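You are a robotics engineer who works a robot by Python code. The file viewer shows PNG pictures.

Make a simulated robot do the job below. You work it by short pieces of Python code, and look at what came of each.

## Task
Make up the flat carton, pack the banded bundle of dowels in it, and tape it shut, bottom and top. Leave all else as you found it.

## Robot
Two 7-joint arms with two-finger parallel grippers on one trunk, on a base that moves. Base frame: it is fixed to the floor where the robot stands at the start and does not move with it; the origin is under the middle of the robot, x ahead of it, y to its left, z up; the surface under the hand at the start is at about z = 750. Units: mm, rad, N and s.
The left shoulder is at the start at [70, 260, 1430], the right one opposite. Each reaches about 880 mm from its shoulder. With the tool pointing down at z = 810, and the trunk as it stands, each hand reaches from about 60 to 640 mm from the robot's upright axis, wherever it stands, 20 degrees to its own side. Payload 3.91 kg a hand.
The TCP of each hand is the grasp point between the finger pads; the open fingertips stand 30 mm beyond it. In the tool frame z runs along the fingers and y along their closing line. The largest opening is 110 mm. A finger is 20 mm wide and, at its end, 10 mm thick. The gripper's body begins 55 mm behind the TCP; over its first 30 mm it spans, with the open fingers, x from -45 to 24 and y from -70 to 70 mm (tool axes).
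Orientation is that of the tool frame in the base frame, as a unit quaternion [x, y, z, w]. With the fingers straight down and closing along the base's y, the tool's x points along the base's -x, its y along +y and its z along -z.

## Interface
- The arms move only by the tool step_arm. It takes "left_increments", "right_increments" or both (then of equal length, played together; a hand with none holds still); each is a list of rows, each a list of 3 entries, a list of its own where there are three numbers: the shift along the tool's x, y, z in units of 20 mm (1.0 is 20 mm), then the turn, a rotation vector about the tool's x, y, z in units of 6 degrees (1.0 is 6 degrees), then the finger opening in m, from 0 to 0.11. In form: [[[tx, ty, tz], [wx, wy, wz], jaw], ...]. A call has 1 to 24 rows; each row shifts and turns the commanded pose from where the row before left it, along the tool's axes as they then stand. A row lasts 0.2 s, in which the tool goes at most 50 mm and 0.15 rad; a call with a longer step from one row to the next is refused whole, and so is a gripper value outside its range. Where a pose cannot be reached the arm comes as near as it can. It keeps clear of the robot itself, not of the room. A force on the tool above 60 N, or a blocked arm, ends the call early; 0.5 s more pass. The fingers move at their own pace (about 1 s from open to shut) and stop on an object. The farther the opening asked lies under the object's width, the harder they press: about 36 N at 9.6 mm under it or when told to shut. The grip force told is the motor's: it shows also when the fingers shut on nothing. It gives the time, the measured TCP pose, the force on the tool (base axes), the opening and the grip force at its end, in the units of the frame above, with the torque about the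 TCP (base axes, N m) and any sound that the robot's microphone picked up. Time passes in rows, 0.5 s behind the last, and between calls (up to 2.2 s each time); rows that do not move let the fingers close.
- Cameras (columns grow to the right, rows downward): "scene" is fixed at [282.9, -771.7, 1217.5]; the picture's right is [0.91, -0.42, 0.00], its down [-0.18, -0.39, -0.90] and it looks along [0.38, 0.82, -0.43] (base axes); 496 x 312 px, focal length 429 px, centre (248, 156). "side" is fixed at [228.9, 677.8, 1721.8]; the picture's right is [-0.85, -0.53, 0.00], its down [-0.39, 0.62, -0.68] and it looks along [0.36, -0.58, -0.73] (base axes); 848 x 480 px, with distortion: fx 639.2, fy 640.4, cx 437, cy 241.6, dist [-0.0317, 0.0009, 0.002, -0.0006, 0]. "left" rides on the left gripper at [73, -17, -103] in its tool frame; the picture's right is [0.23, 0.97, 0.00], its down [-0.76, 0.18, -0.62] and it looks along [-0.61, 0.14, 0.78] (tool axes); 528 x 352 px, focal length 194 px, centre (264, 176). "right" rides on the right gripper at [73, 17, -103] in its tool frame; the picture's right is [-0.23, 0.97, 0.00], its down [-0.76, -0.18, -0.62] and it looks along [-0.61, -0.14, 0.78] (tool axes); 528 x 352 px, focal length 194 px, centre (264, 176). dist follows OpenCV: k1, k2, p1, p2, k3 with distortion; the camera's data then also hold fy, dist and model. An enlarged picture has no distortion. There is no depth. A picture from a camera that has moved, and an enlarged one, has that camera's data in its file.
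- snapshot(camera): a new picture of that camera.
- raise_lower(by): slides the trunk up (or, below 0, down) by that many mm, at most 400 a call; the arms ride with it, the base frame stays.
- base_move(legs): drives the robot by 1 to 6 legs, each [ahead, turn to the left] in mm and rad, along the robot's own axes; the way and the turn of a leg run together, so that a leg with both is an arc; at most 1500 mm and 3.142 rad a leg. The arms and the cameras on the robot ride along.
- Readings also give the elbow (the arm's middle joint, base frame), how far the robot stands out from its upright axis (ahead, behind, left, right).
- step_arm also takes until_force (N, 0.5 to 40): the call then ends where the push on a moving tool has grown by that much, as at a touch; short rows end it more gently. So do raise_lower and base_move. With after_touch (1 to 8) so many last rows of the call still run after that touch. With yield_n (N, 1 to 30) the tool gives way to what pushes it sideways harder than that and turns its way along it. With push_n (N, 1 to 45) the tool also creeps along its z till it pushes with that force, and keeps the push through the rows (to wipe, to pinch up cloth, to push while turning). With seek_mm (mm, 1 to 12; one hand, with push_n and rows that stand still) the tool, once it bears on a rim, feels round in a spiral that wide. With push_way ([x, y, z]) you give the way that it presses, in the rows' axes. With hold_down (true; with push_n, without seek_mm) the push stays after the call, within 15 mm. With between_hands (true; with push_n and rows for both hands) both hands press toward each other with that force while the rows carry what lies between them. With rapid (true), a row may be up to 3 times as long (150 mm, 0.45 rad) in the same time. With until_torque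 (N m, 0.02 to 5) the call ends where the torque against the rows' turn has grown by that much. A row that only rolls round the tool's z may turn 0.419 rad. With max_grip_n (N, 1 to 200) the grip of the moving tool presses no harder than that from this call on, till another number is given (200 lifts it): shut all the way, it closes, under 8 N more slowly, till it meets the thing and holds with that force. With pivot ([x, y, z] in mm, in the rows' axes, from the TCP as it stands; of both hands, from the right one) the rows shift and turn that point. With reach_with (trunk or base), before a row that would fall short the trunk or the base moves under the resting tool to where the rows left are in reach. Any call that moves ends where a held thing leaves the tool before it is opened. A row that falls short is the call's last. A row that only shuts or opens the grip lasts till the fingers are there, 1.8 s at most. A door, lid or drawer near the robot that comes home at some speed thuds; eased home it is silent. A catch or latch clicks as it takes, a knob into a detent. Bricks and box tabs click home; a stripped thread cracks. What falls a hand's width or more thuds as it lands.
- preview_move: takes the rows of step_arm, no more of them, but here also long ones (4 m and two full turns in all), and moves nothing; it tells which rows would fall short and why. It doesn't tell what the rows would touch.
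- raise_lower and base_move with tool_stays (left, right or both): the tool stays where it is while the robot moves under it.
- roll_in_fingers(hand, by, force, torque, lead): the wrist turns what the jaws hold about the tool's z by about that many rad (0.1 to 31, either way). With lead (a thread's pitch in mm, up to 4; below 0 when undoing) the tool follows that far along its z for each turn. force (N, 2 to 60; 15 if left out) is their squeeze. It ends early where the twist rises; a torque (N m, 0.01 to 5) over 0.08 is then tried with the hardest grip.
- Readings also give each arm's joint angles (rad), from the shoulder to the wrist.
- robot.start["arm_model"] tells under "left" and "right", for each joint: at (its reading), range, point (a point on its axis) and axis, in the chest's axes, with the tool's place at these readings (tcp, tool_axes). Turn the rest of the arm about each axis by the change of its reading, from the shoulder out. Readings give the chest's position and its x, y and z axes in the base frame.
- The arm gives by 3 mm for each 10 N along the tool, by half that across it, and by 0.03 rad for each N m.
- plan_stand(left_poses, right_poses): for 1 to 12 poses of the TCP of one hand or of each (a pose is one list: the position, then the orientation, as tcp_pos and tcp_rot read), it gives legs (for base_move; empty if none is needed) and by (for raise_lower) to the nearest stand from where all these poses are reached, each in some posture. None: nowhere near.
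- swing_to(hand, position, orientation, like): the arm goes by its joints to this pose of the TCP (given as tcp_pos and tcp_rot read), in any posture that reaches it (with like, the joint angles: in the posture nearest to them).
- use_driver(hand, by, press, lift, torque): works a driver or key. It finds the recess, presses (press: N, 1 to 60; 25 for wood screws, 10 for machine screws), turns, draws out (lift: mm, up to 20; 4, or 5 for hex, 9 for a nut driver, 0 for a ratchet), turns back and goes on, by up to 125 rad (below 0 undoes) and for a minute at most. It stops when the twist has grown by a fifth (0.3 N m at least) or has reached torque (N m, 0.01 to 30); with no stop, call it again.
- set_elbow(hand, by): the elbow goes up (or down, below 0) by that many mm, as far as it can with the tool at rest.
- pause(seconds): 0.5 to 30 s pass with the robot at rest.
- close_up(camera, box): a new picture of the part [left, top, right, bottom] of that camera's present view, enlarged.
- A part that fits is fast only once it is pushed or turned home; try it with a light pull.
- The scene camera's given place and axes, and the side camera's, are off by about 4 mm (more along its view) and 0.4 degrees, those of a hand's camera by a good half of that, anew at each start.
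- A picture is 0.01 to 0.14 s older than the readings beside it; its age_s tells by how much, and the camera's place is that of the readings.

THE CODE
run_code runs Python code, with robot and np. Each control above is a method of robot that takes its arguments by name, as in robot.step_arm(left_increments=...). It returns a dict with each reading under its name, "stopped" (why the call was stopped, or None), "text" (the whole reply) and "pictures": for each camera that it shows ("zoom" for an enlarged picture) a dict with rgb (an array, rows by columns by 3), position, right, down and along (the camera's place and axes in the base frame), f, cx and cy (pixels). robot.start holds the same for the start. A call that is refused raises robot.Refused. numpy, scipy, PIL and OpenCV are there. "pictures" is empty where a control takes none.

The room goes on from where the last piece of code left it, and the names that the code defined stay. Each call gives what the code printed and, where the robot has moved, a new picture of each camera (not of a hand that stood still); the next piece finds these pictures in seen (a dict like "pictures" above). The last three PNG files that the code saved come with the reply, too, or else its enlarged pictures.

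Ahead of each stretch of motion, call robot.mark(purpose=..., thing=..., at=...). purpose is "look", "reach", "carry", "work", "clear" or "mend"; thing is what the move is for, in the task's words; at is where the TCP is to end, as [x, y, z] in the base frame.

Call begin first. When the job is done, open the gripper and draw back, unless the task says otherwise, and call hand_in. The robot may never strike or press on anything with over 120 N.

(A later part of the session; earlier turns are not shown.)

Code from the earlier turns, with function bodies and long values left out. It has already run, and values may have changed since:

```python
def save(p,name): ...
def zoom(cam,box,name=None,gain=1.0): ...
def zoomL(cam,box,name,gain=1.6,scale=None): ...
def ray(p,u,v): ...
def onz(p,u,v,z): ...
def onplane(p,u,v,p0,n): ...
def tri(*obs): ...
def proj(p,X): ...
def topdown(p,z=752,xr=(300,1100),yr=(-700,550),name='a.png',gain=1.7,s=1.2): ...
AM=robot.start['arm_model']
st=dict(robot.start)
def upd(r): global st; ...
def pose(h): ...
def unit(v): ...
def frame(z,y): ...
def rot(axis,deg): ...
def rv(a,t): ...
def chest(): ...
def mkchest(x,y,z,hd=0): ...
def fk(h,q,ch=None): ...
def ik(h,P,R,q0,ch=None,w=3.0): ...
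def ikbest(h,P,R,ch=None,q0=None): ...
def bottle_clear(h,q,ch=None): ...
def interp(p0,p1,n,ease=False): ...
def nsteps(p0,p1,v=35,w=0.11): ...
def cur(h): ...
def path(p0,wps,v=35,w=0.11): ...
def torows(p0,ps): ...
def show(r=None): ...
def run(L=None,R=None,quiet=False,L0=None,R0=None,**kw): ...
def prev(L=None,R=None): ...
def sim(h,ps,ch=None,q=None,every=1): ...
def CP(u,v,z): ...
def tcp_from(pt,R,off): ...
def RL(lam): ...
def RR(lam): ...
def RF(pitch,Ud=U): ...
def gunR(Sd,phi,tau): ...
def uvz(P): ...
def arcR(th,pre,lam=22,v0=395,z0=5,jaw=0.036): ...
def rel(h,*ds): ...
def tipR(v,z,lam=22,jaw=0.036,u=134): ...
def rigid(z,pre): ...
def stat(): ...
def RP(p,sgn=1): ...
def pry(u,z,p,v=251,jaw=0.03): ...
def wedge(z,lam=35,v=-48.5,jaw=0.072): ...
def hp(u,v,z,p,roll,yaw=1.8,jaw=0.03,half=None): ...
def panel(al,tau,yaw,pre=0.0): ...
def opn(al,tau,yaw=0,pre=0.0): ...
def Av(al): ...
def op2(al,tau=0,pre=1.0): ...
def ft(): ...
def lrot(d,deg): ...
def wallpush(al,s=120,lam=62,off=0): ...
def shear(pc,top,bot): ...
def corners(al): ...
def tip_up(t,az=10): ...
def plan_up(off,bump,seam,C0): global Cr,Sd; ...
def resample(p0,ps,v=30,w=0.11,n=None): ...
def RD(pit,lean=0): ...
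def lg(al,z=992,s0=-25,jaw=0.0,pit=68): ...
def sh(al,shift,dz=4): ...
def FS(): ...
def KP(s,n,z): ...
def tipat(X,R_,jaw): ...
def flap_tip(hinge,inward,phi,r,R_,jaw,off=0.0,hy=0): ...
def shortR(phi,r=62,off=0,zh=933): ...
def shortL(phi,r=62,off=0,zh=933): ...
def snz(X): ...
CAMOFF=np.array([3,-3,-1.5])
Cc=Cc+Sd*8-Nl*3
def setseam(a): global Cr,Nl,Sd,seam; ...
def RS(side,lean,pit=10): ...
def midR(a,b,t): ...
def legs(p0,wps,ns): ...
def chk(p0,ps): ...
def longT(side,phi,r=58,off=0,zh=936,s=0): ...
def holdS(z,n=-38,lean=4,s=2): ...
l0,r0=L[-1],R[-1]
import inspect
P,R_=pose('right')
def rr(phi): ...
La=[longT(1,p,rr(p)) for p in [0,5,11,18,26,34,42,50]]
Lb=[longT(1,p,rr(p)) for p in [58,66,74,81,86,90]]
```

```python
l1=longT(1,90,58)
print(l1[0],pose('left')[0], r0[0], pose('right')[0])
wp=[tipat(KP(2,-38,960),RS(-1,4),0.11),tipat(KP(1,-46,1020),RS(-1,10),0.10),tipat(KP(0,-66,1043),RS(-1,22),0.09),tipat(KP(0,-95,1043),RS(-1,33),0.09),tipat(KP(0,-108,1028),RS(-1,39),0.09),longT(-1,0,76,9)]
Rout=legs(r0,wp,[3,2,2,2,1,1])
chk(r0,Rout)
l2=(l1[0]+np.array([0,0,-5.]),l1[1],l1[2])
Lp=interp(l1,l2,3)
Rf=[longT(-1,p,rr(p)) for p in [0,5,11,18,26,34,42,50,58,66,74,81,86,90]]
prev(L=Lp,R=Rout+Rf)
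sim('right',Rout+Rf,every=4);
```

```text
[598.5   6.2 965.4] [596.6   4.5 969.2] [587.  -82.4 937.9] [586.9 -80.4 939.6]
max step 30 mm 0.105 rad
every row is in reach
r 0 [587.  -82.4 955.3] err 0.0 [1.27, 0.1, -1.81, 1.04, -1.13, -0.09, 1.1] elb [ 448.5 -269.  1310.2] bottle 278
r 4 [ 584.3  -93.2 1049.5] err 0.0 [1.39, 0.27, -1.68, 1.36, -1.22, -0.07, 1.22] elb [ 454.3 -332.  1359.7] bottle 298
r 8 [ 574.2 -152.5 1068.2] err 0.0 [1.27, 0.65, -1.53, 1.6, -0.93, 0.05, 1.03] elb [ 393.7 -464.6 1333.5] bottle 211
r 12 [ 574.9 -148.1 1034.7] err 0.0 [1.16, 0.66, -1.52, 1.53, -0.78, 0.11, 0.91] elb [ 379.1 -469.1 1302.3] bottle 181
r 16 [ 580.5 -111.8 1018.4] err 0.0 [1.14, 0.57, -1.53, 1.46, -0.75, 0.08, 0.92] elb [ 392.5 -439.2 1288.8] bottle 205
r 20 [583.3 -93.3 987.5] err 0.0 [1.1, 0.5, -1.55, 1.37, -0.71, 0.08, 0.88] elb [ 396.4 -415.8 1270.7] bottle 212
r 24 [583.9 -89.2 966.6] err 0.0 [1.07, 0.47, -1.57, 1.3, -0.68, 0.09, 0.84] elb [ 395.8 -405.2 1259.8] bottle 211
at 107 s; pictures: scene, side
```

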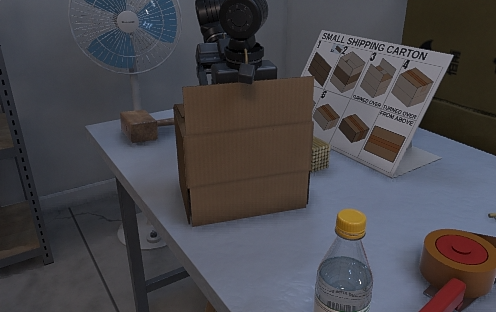

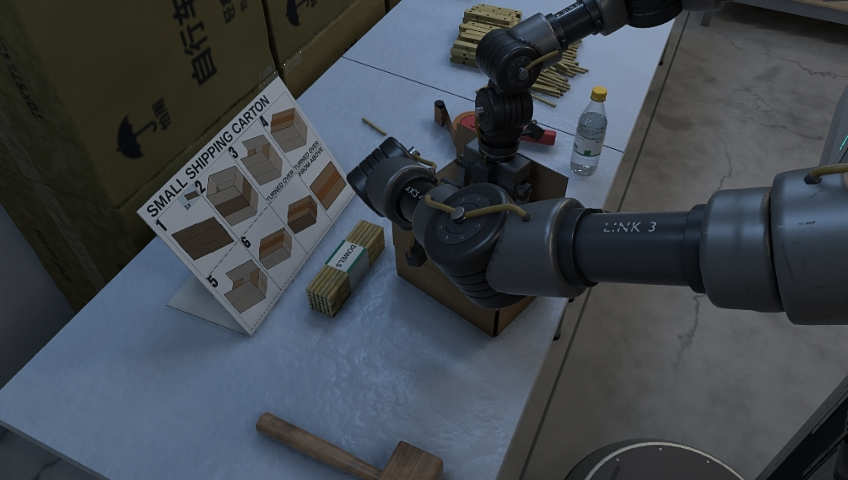

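```python
robot.mark(purpose='reach',thing='carton long flap (bottom, right)',at=Rout[-1][0].tolist())
r=run(L=Lp,R=Rout,L0=l1,R0=r0)
print(Rout[-1][0],l2[0])
pb=zoomL('scene',[130,0,440,290],'b.png',scale=2)
```

```text
left [597.5   5.3 965.8] z [-0.1, -0.7, -0.7] y [0.99, -0.15, 0.0] F [-0.3  0.6 13.8] T [-0.15, 0.15, 0.0] gap 90.4 0.0 q [1.04, 0.11, -1.3, 0.68, -1.05, 0.3, 0.25]
right [ 571.9 -163.  1034.2] z [0.1, 0.63, -0.77] y [-0.99, 0.15, -0.01] F [ 0.3  0.2 -0.6] T [-0.01, 0.01, -0.02] gap 89.8 0.0 q [1.15, 0.7, -1.52, 1.53, -0.78, 0.12, 0.88]
t 110.7 chest [  18.5    0.8 1430.3] stopped: None
  > left joints allow a turn about the tool's z of: [4.363, -3.316]
  > right joints allow a turn about the tool's z of: [2.269, -4.189]
[ 572.5 -164.1 1035. ] [598.5   6.2 960.4]
at 111 s; pictures: scene, right, side, b.png
```

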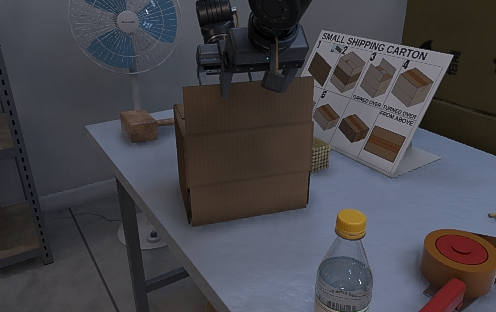

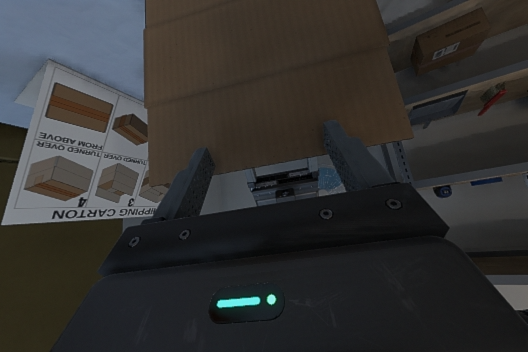

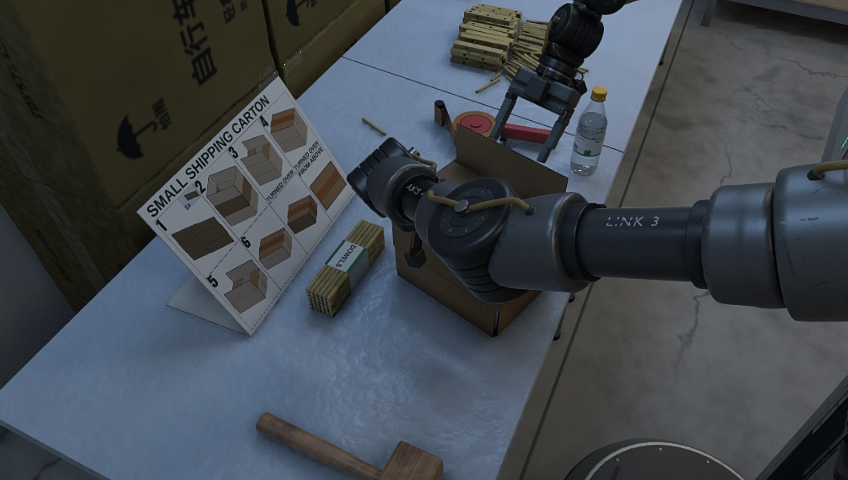

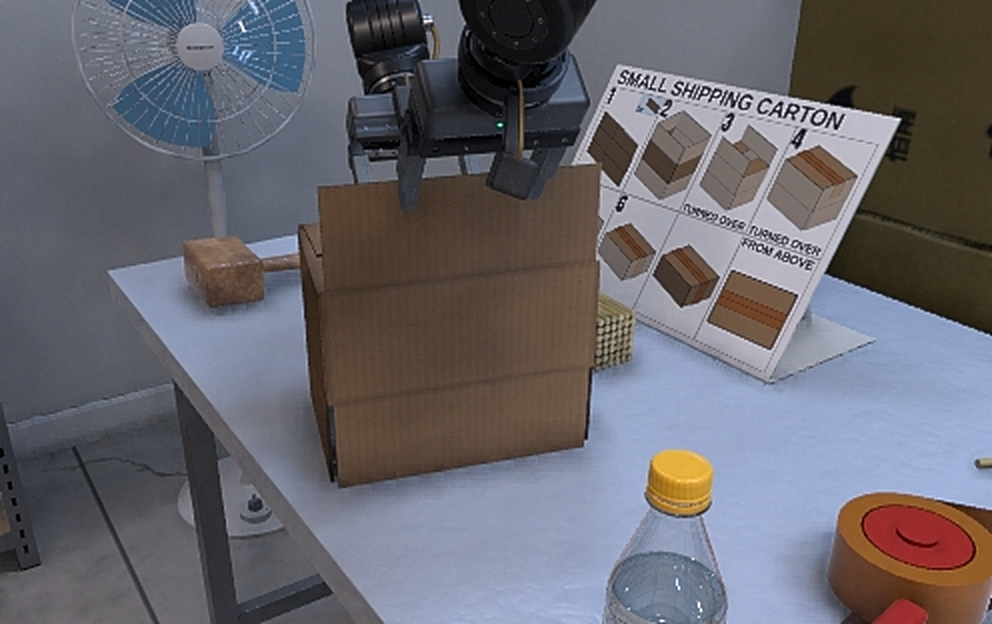

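```python
robot.mark(purpose='work',thing='carton long flap (bottom, right)',at=Rf[-1][0].tolist())
Rf2=Rf+[(Rf[-1][0]+np.array([0,0,-3.]),Rf[-1][1],Rf[-1][2])]
r=run(R=Rf2,R0=Rout[-1])
pa=zoomL('side',[370,80,650,350],'a.png')
pb=zoomL('scene',[130,0,440,290],'b.png',scale=2)
```

```text
left [596.6   6.6 965.7] z [-0.1, -0.7, -0.7] y [0.99, -0.15, 0.0] F [-0.2 -0.8 12.5] T [-0.16, 0.19, 0.0] gap 90.4 0.0 q [1.04, 0.11, -1.3, 0.69, -1.05, 0.29, 0.26]
right [584.  -87.3 968.2] z [0.1, 0.64, -0.76] y [-0.99, 0.15, -0.0] F [0.3 0.6 6.8] T [0.14, 0.24, 0.01] gap 89.9 0.5 q [1.07, 0.47, -1.57, 1.3, -0.67, 0.1, 0.84]
t 114.0 chest [  17.2   -1.4 1430.1] stopped: None
  > right joints allow a turn about the tool's z of: [2.793, -4.363]
at 114 s; pictures: scene, right, side, a.png, b.png
```

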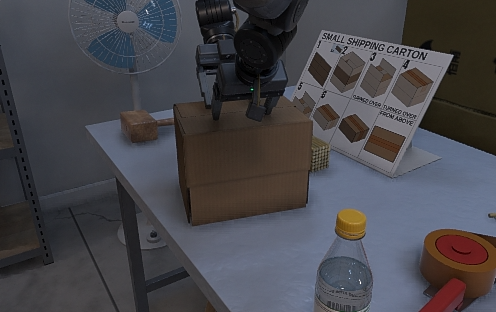

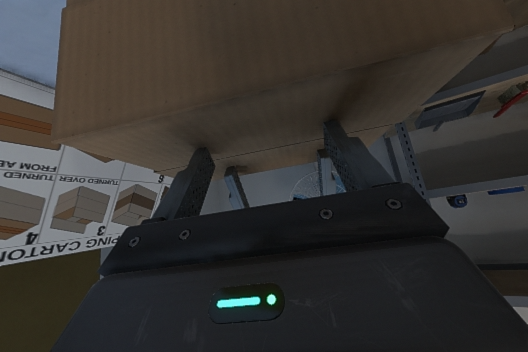

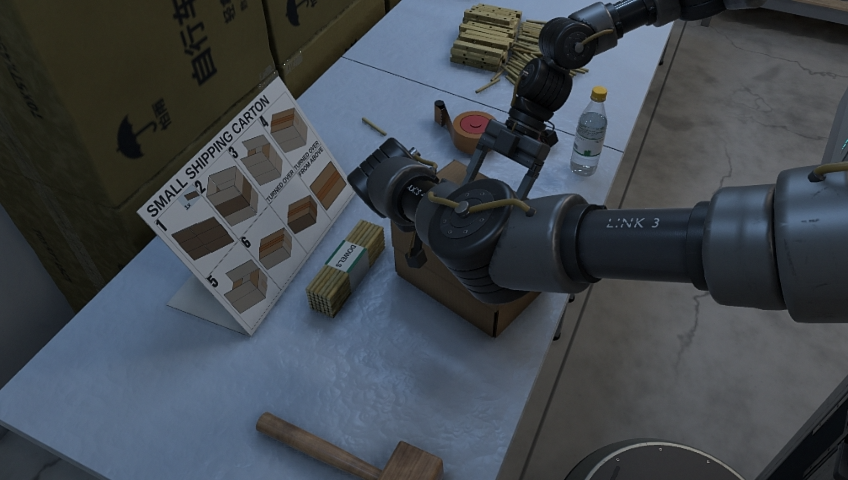

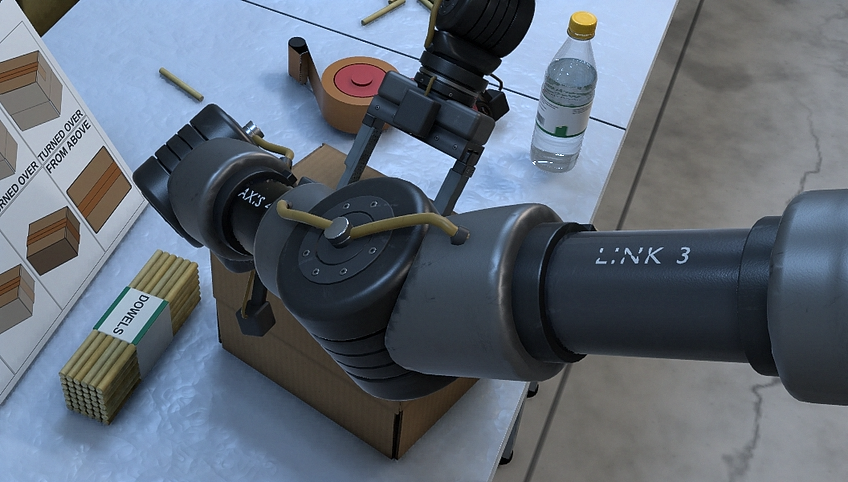

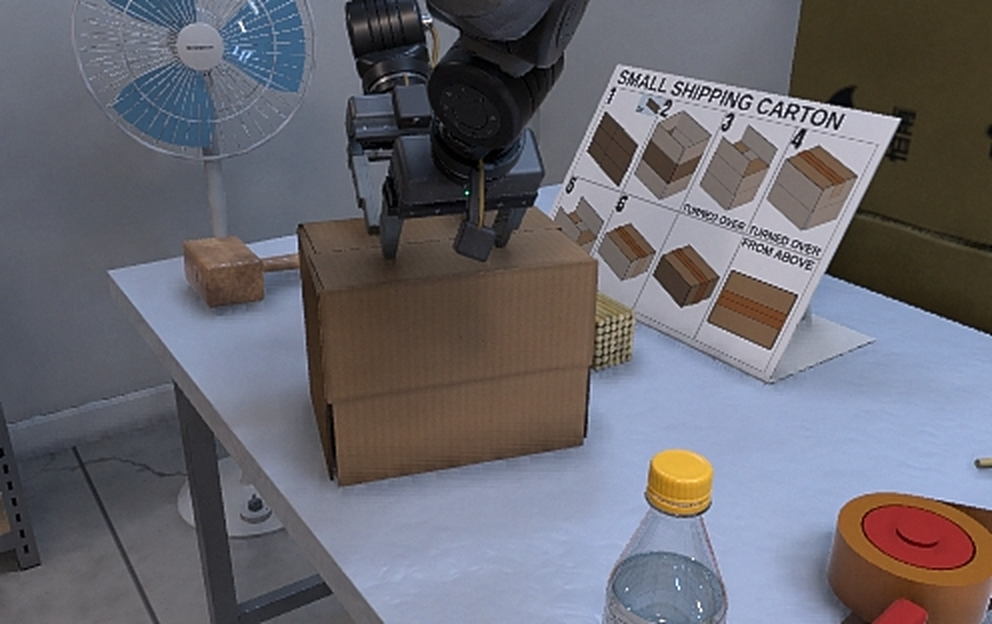

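```python
pa=zoomL('side',[385,140,575,345],'a.png',1.8,2)
pb=zoomL('scene',[165,85,325,230],'b.png',1.8,3)
pg=zoomL('side',[425,85,565,165],'c.png',1.8)
for p in (pa,pb,pg): print(np.asarray(p['rgb']).shape)
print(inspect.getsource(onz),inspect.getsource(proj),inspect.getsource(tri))
```

```text
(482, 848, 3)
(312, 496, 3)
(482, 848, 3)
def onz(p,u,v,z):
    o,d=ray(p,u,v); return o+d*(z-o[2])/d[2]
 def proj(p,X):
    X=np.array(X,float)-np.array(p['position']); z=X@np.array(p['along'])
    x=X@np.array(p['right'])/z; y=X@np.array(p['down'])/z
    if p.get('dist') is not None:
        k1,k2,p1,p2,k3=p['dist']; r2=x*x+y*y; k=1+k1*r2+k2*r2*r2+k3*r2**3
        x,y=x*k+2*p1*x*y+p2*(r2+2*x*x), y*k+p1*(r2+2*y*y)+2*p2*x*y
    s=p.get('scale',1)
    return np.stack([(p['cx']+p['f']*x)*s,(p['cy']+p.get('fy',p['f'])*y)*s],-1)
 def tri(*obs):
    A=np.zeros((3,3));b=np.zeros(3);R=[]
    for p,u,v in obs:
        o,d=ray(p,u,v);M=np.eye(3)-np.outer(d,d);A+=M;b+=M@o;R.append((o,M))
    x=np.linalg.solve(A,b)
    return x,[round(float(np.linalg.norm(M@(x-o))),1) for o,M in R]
at 114 s; pictures: a.png, b.png, c.png
```

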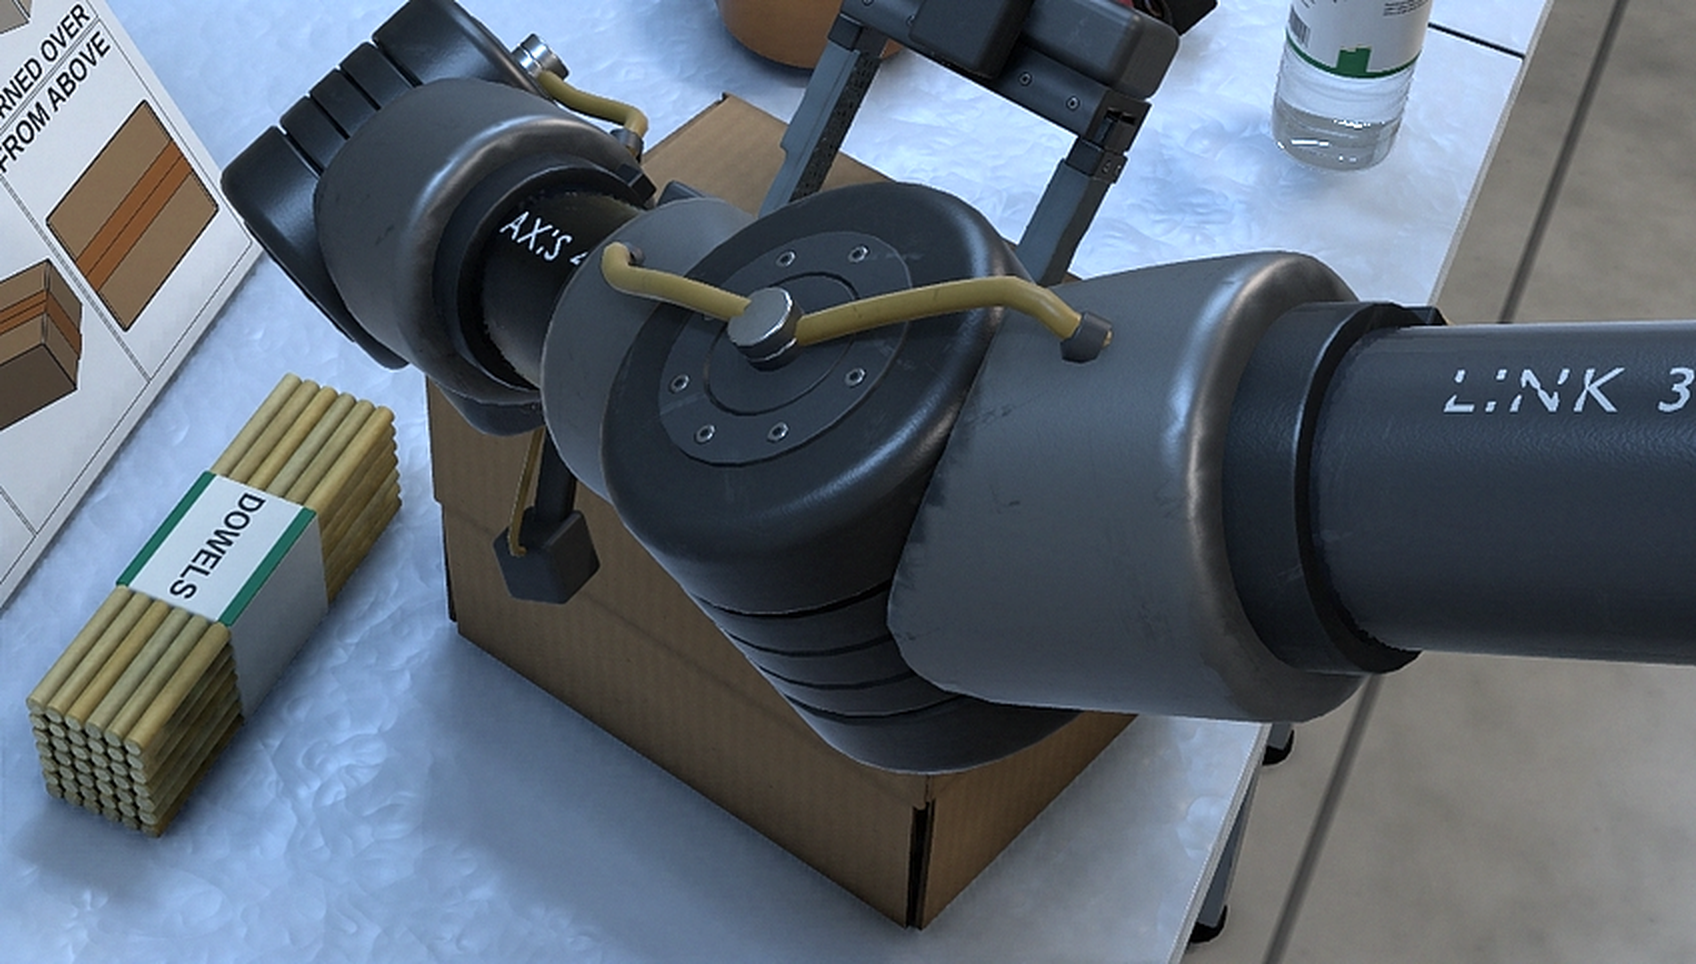

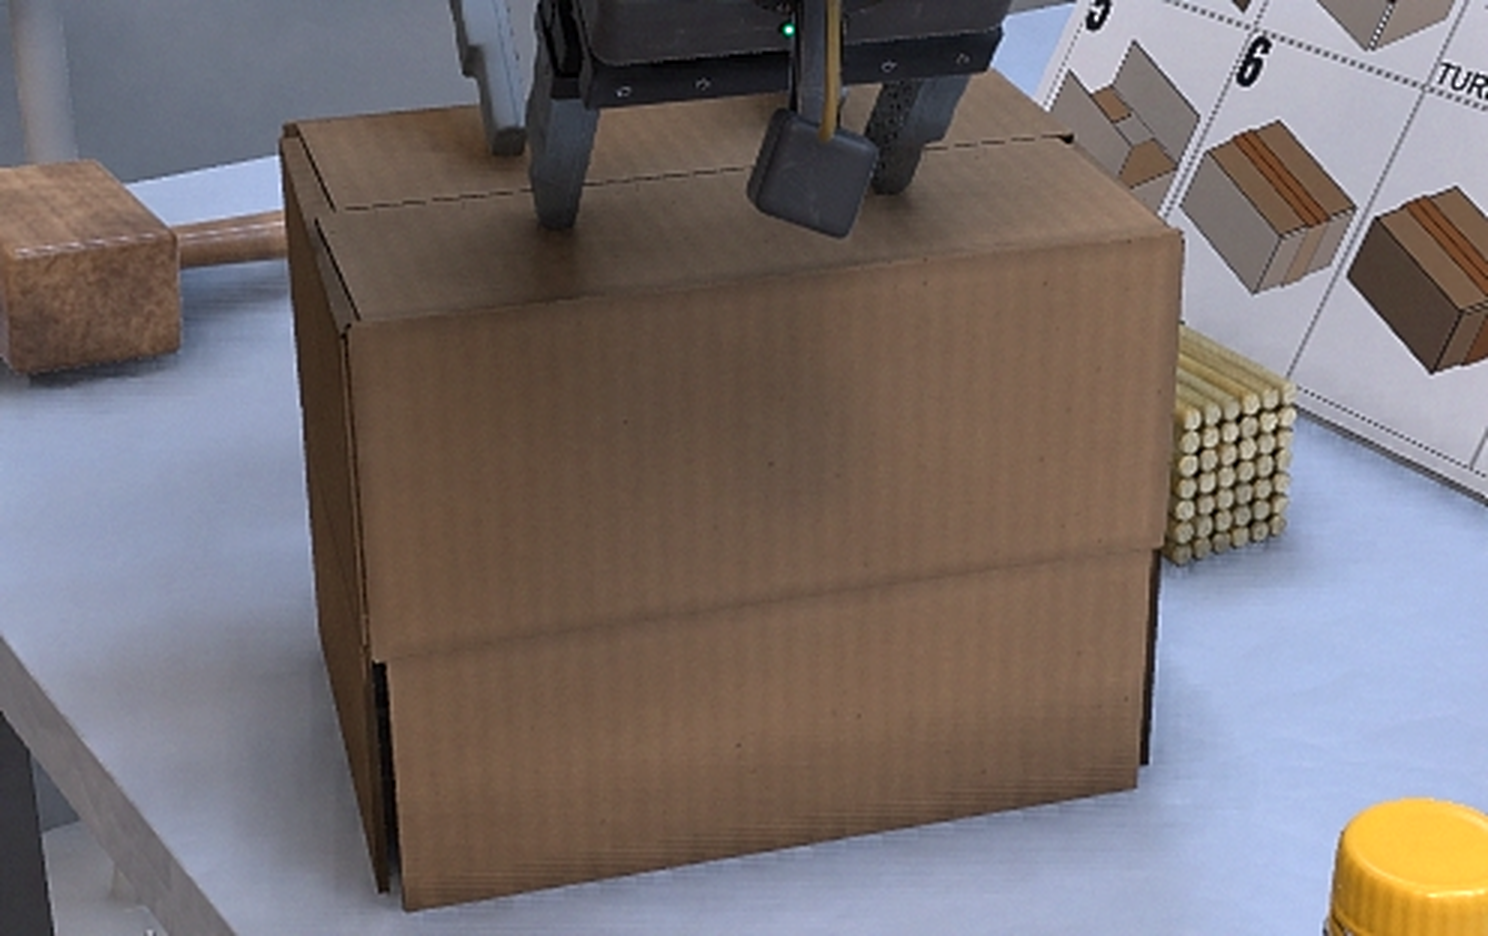

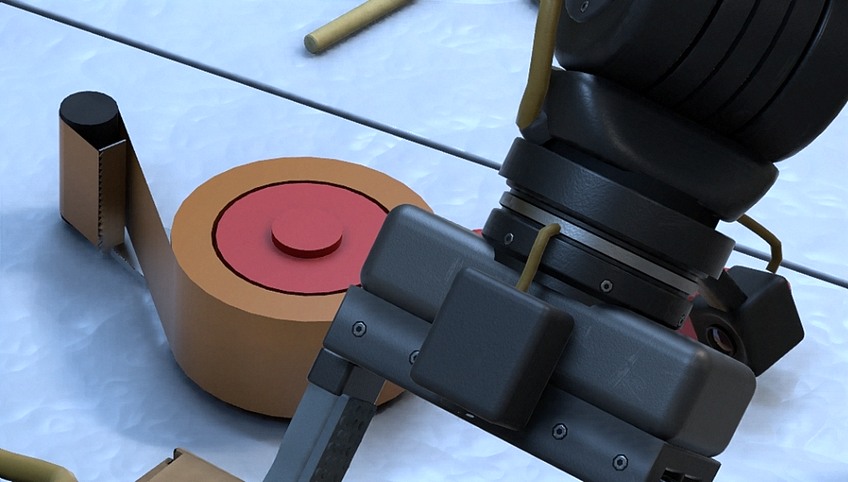

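```python
def m_(p,u,v,z): 
    X=onz(p,u,v,z+CAMOFF[2])-CAMOFF; return X,snz(X)
print('scene bottom right-wall near',m_(pb,405,911,750)); print('scene bottom right-wall far',m_(pb,1136,787,750))
print('side bottom left-wall far',m_(pa,459,633,750)); print('side bottom left near',m_(pa,906,927,750))
print('top far right',tri((pa,724,93),(pb,1183,232)))
for nm,u,v in [('near-right',357,323),('far-right',1172,231),('seam near',337,211),('seam far',1072,139),('near-left',297,123),('far-left',995,70)]:
    print(nm,m_(pb,u,v,937.5))
print(m_(pa,724,93,936))
ps=zoomL('side',[135,80,360,340],'a.png',1.5,2)
pb2=zoomL('scene',[400,220,496,312],'b.png',1.8,2)
```

```text
scene bottom right-wall near (array([ 466.3, -110. ,  750. ]), array([-113.1,  -85.6,  750. ]))
scene bottom right-wall far (array([ 697.2, -141.3,  750. ]), array([119.9, -81.7, 750. ]))
side bottom left-wall far (array([728.2,  23.3, 750. ]), array([125.6,  85.8, 750. ]))
side bottom left near (array([495.6,  55.1, 750. ]), array([-109.1,   82. ,  750. ]))
top far right (array([ 703.3, -146.4,  936.6]), [1.6, 1.6])
near-right (array([ 463.8, -110.6,  937.5]), array([-115.5,  -86.6,  937.5]))
far-right (array([ 696.2, -142. ,  937.5]), array([119. , -82.5, 937.5]))
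seam near (array([483.7, -26.4, 937.5]), array([-108.6,   -0.4,  937.5]))
seam far (array([711.3, -59.8, 937.5]), array([121.5,   1. , 937.5]))
near-left (array([495.4,  56.4, 937.5]), array([-109.5,   83.3,  937.5]))
far-left (array([724.1,  12.7, 937.5]), array([123.1,  74.7, 937.5]))
(array([ 703.4, -147. ,  936. ]), array([126.8, -86.4, 936. ]))
at 114 s; pictures: a.png, b.png
```

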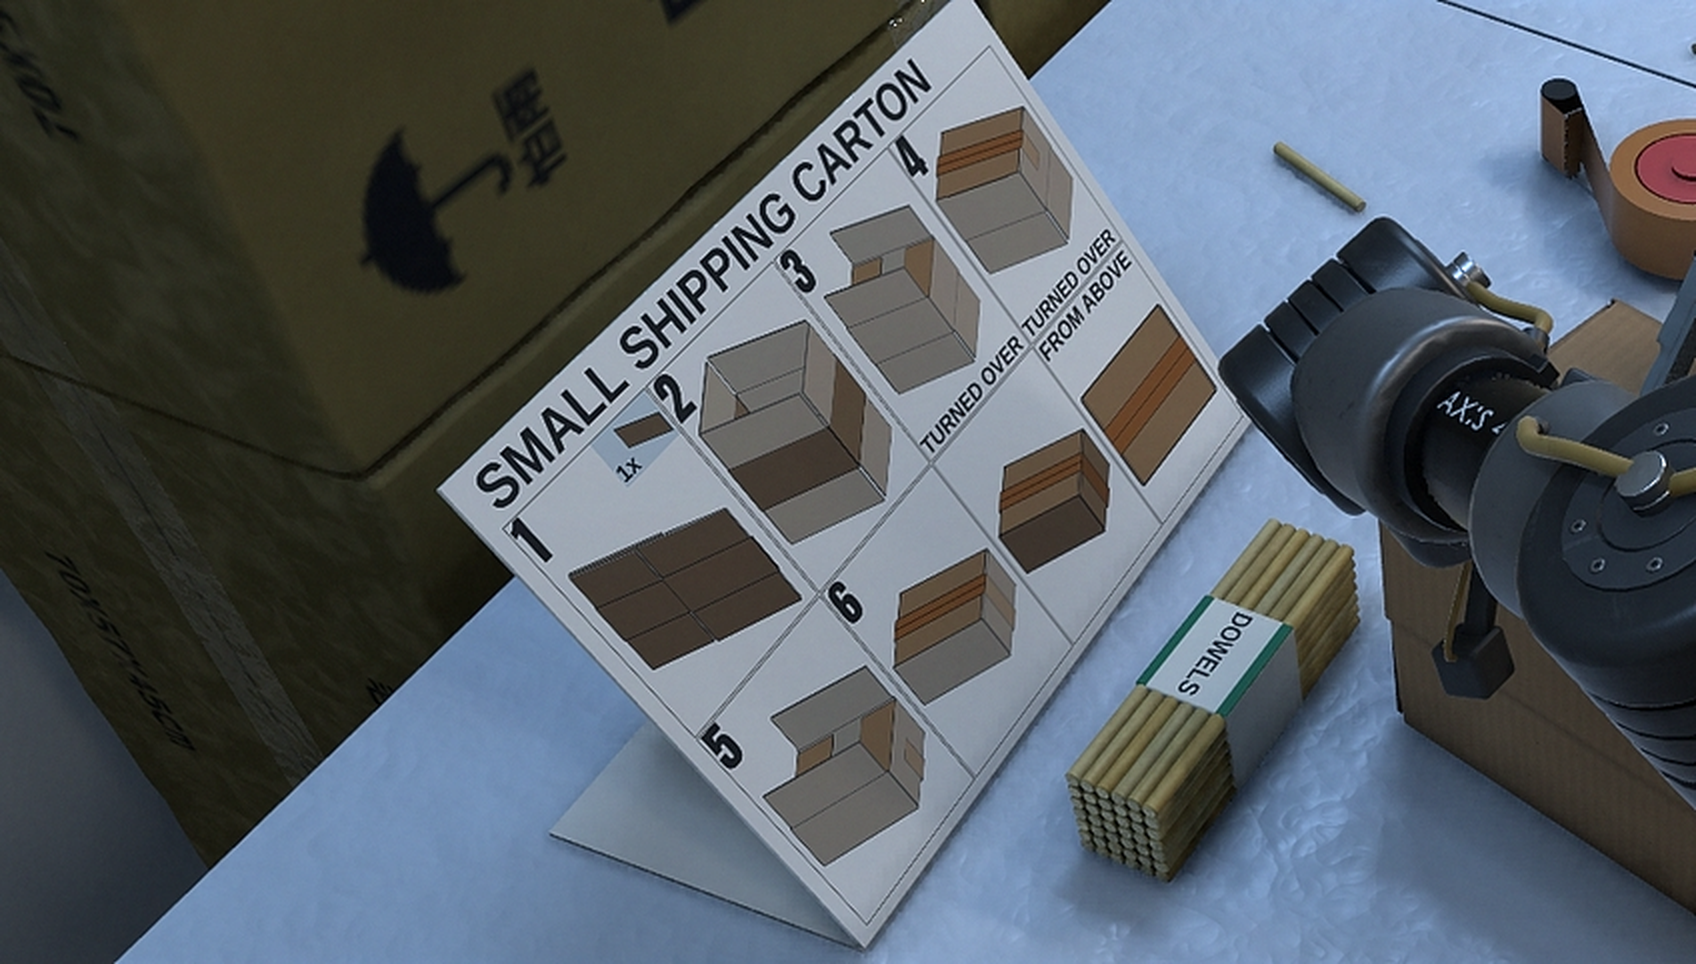

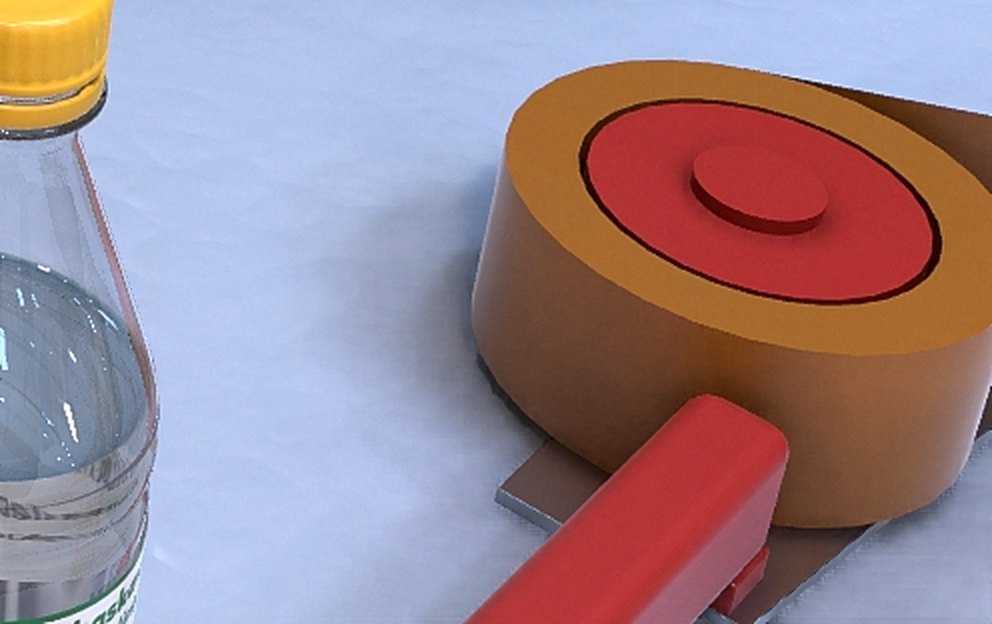

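```python
Cc_old=Cc.copy(); Cc=KP(5.5,0,0); setseam(-7.8); print(Cc)
for h in ('left','right'):
    p,R_,pts=fk(h,np.array(st[h+'_joint angles']))
    print(h,np.round(pts).tolist(),p, [round(float(np.linalg.norm(pts[i+1]-pts[i]))) for i in range(6)], np.linalg.norm(p-pts[5]))
    print(np.round(AM[h]['range'],2).tolist())
print({k:v for k,v in st.items() if k not in('text','arm_model')})
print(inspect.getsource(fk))
```

```text
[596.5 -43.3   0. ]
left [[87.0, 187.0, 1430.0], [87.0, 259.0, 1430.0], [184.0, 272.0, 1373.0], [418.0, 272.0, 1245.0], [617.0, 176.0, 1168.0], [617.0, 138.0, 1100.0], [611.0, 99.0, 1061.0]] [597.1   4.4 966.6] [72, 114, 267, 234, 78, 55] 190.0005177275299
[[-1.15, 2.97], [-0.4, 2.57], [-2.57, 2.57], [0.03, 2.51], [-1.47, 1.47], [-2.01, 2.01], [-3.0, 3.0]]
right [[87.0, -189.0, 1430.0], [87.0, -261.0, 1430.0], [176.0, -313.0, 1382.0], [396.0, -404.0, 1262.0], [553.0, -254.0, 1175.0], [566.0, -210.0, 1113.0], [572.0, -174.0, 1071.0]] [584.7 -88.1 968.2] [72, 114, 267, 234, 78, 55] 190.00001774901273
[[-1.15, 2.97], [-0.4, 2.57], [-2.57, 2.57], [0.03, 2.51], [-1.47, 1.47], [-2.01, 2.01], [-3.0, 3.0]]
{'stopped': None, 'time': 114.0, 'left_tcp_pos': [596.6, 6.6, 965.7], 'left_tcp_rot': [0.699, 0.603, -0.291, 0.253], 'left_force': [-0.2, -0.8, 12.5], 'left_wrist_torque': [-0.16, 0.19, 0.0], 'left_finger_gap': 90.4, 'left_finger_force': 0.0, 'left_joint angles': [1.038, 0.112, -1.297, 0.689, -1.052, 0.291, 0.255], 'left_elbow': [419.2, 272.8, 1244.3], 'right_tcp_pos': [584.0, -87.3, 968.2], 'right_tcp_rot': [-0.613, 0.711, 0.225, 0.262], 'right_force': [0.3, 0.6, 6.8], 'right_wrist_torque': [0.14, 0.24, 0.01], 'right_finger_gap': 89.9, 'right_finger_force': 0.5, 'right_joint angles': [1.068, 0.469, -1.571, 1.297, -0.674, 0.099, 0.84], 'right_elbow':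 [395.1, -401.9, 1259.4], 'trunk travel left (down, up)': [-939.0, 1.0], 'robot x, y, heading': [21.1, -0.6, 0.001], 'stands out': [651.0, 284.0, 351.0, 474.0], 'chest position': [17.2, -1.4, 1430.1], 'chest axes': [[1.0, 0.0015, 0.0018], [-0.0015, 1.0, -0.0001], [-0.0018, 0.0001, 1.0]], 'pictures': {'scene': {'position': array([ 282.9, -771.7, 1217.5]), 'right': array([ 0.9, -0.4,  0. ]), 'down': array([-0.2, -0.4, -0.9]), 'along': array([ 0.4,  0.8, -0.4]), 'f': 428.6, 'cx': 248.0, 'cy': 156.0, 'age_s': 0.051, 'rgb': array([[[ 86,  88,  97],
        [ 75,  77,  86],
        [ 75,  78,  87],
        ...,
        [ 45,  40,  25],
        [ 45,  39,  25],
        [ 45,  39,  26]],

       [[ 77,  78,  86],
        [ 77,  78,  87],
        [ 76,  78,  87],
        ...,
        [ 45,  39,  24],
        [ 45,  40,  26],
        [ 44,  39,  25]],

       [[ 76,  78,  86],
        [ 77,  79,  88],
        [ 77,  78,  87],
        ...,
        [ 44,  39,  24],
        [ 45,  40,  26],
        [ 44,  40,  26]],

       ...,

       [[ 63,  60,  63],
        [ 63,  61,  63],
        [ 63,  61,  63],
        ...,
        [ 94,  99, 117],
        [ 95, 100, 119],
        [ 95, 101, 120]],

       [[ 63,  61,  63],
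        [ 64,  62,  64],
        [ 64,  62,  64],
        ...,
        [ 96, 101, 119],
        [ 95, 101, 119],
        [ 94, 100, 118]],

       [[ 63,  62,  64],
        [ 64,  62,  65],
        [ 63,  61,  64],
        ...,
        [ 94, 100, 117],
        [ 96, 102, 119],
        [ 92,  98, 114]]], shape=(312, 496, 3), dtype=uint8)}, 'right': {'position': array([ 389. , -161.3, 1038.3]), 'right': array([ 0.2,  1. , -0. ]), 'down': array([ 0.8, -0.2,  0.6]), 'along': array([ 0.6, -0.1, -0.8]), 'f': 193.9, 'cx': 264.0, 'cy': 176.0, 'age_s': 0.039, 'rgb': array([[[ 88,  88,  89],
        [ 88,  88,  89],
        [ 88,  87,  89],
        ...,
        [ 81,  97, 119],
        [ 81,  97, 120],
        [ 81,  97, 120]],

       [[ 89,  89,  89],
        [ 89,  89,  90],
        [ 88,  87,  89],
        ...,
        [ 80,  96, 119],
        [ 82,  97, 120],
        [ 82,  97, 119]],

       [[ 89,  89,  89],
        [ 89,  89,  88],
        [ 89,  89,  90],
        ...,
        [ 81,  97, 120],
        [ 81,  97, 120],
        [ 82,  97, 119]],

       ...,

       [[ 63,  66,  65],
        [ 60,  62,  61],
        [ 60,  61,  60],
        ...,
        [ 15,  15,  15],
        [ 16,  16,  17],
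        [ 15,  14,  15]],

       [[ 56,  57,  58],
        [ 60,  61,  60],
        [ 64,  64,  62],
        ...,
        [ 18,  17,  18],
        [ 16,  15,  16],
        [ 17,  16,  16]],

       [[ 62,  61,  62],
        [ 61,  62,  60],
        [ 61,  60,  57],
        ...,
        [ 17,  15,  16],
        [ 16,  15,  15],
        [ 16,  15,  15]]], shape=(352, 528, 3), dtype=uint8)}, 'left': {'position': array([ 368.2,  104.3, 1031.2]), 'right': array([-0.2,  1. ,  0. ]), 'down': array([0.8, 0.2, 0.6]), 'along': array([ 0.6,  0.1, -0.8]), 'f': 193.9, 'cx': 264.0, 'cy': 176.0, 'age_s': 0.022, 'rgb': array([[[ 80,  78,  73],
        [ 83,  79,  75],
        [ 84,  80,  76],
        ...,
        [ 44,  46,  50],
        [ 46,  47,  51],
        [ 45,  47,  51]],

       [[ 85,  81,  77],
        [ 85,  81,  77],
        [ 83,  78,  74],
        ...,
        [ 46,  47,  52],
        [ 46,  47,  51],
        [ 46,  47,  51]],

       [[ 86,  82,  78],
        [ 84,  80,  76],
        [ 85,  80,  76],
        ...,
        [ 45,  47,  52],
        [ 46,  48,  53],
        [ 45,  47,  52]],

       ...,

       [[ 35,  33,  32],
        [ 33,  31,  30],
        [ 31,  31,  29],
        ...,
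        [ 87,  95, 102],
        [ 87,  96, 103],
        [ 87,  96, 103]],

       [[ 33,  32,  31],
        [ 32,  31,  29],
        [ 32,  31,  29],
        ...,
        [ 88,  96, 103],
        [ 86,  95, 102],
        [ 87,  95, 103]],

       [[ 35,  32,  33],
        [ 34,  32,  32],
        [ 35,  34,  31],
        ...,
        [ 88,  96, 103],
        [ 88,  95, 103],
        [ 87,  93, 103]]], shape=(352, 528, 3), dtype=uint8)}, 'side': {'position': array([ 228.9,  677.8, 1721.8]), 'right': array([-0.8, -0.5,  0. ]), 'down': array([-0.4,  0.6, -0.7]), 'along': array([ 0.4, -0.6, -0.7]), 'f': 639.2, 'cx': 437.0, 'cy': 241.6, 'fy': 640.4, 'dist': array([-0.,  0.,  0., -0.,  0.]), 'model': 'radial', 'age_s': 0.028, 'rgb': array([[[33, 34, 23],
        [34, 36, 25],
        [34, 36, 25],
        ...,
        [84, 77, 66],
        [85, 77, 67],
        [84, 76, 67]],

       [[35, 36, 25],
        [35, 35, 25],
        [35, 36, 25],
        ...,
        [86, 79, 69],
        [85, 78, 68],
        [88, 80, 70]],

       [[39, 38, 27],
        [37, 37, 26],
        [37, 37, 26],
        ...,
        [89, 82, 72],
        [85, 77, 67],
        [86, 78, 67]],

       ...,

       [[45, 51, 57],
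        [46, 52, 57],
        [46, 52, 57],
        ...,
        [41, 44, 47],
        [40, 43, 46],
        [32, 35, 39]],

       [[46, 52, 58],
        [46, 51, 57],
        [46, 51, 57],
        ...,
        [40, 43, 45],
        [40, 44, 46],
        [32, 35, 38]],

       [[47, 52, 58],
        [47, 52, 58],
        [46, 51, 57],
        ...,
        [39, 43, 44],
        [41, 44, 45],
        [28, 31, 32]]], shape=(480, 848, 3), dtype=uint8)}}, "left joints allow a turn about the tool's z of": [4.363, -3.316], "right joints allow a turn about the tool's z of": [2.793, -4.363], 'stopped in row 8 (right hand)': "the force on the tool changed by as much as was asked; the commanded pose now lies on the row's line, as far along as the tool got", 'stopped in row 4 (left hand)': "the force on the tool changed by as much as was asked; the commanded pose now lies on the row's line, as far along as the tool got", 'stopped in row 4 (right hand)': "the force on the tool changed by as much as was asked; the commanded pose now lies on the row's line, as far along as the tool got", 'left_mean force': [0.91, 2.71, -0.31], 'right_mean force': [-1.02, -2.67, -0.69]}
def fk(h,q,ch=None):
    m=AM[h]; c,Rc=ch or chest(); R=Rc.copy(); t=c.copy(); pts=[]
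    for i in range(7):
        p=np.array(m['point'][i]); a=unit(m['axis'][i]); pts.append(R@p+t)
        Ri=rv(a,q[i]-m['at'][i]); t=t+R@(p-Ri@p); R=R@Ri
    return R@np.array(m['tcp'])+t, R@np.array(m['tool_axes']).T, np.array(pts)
at 114 s; pictures: none, as the robot has not moved
```

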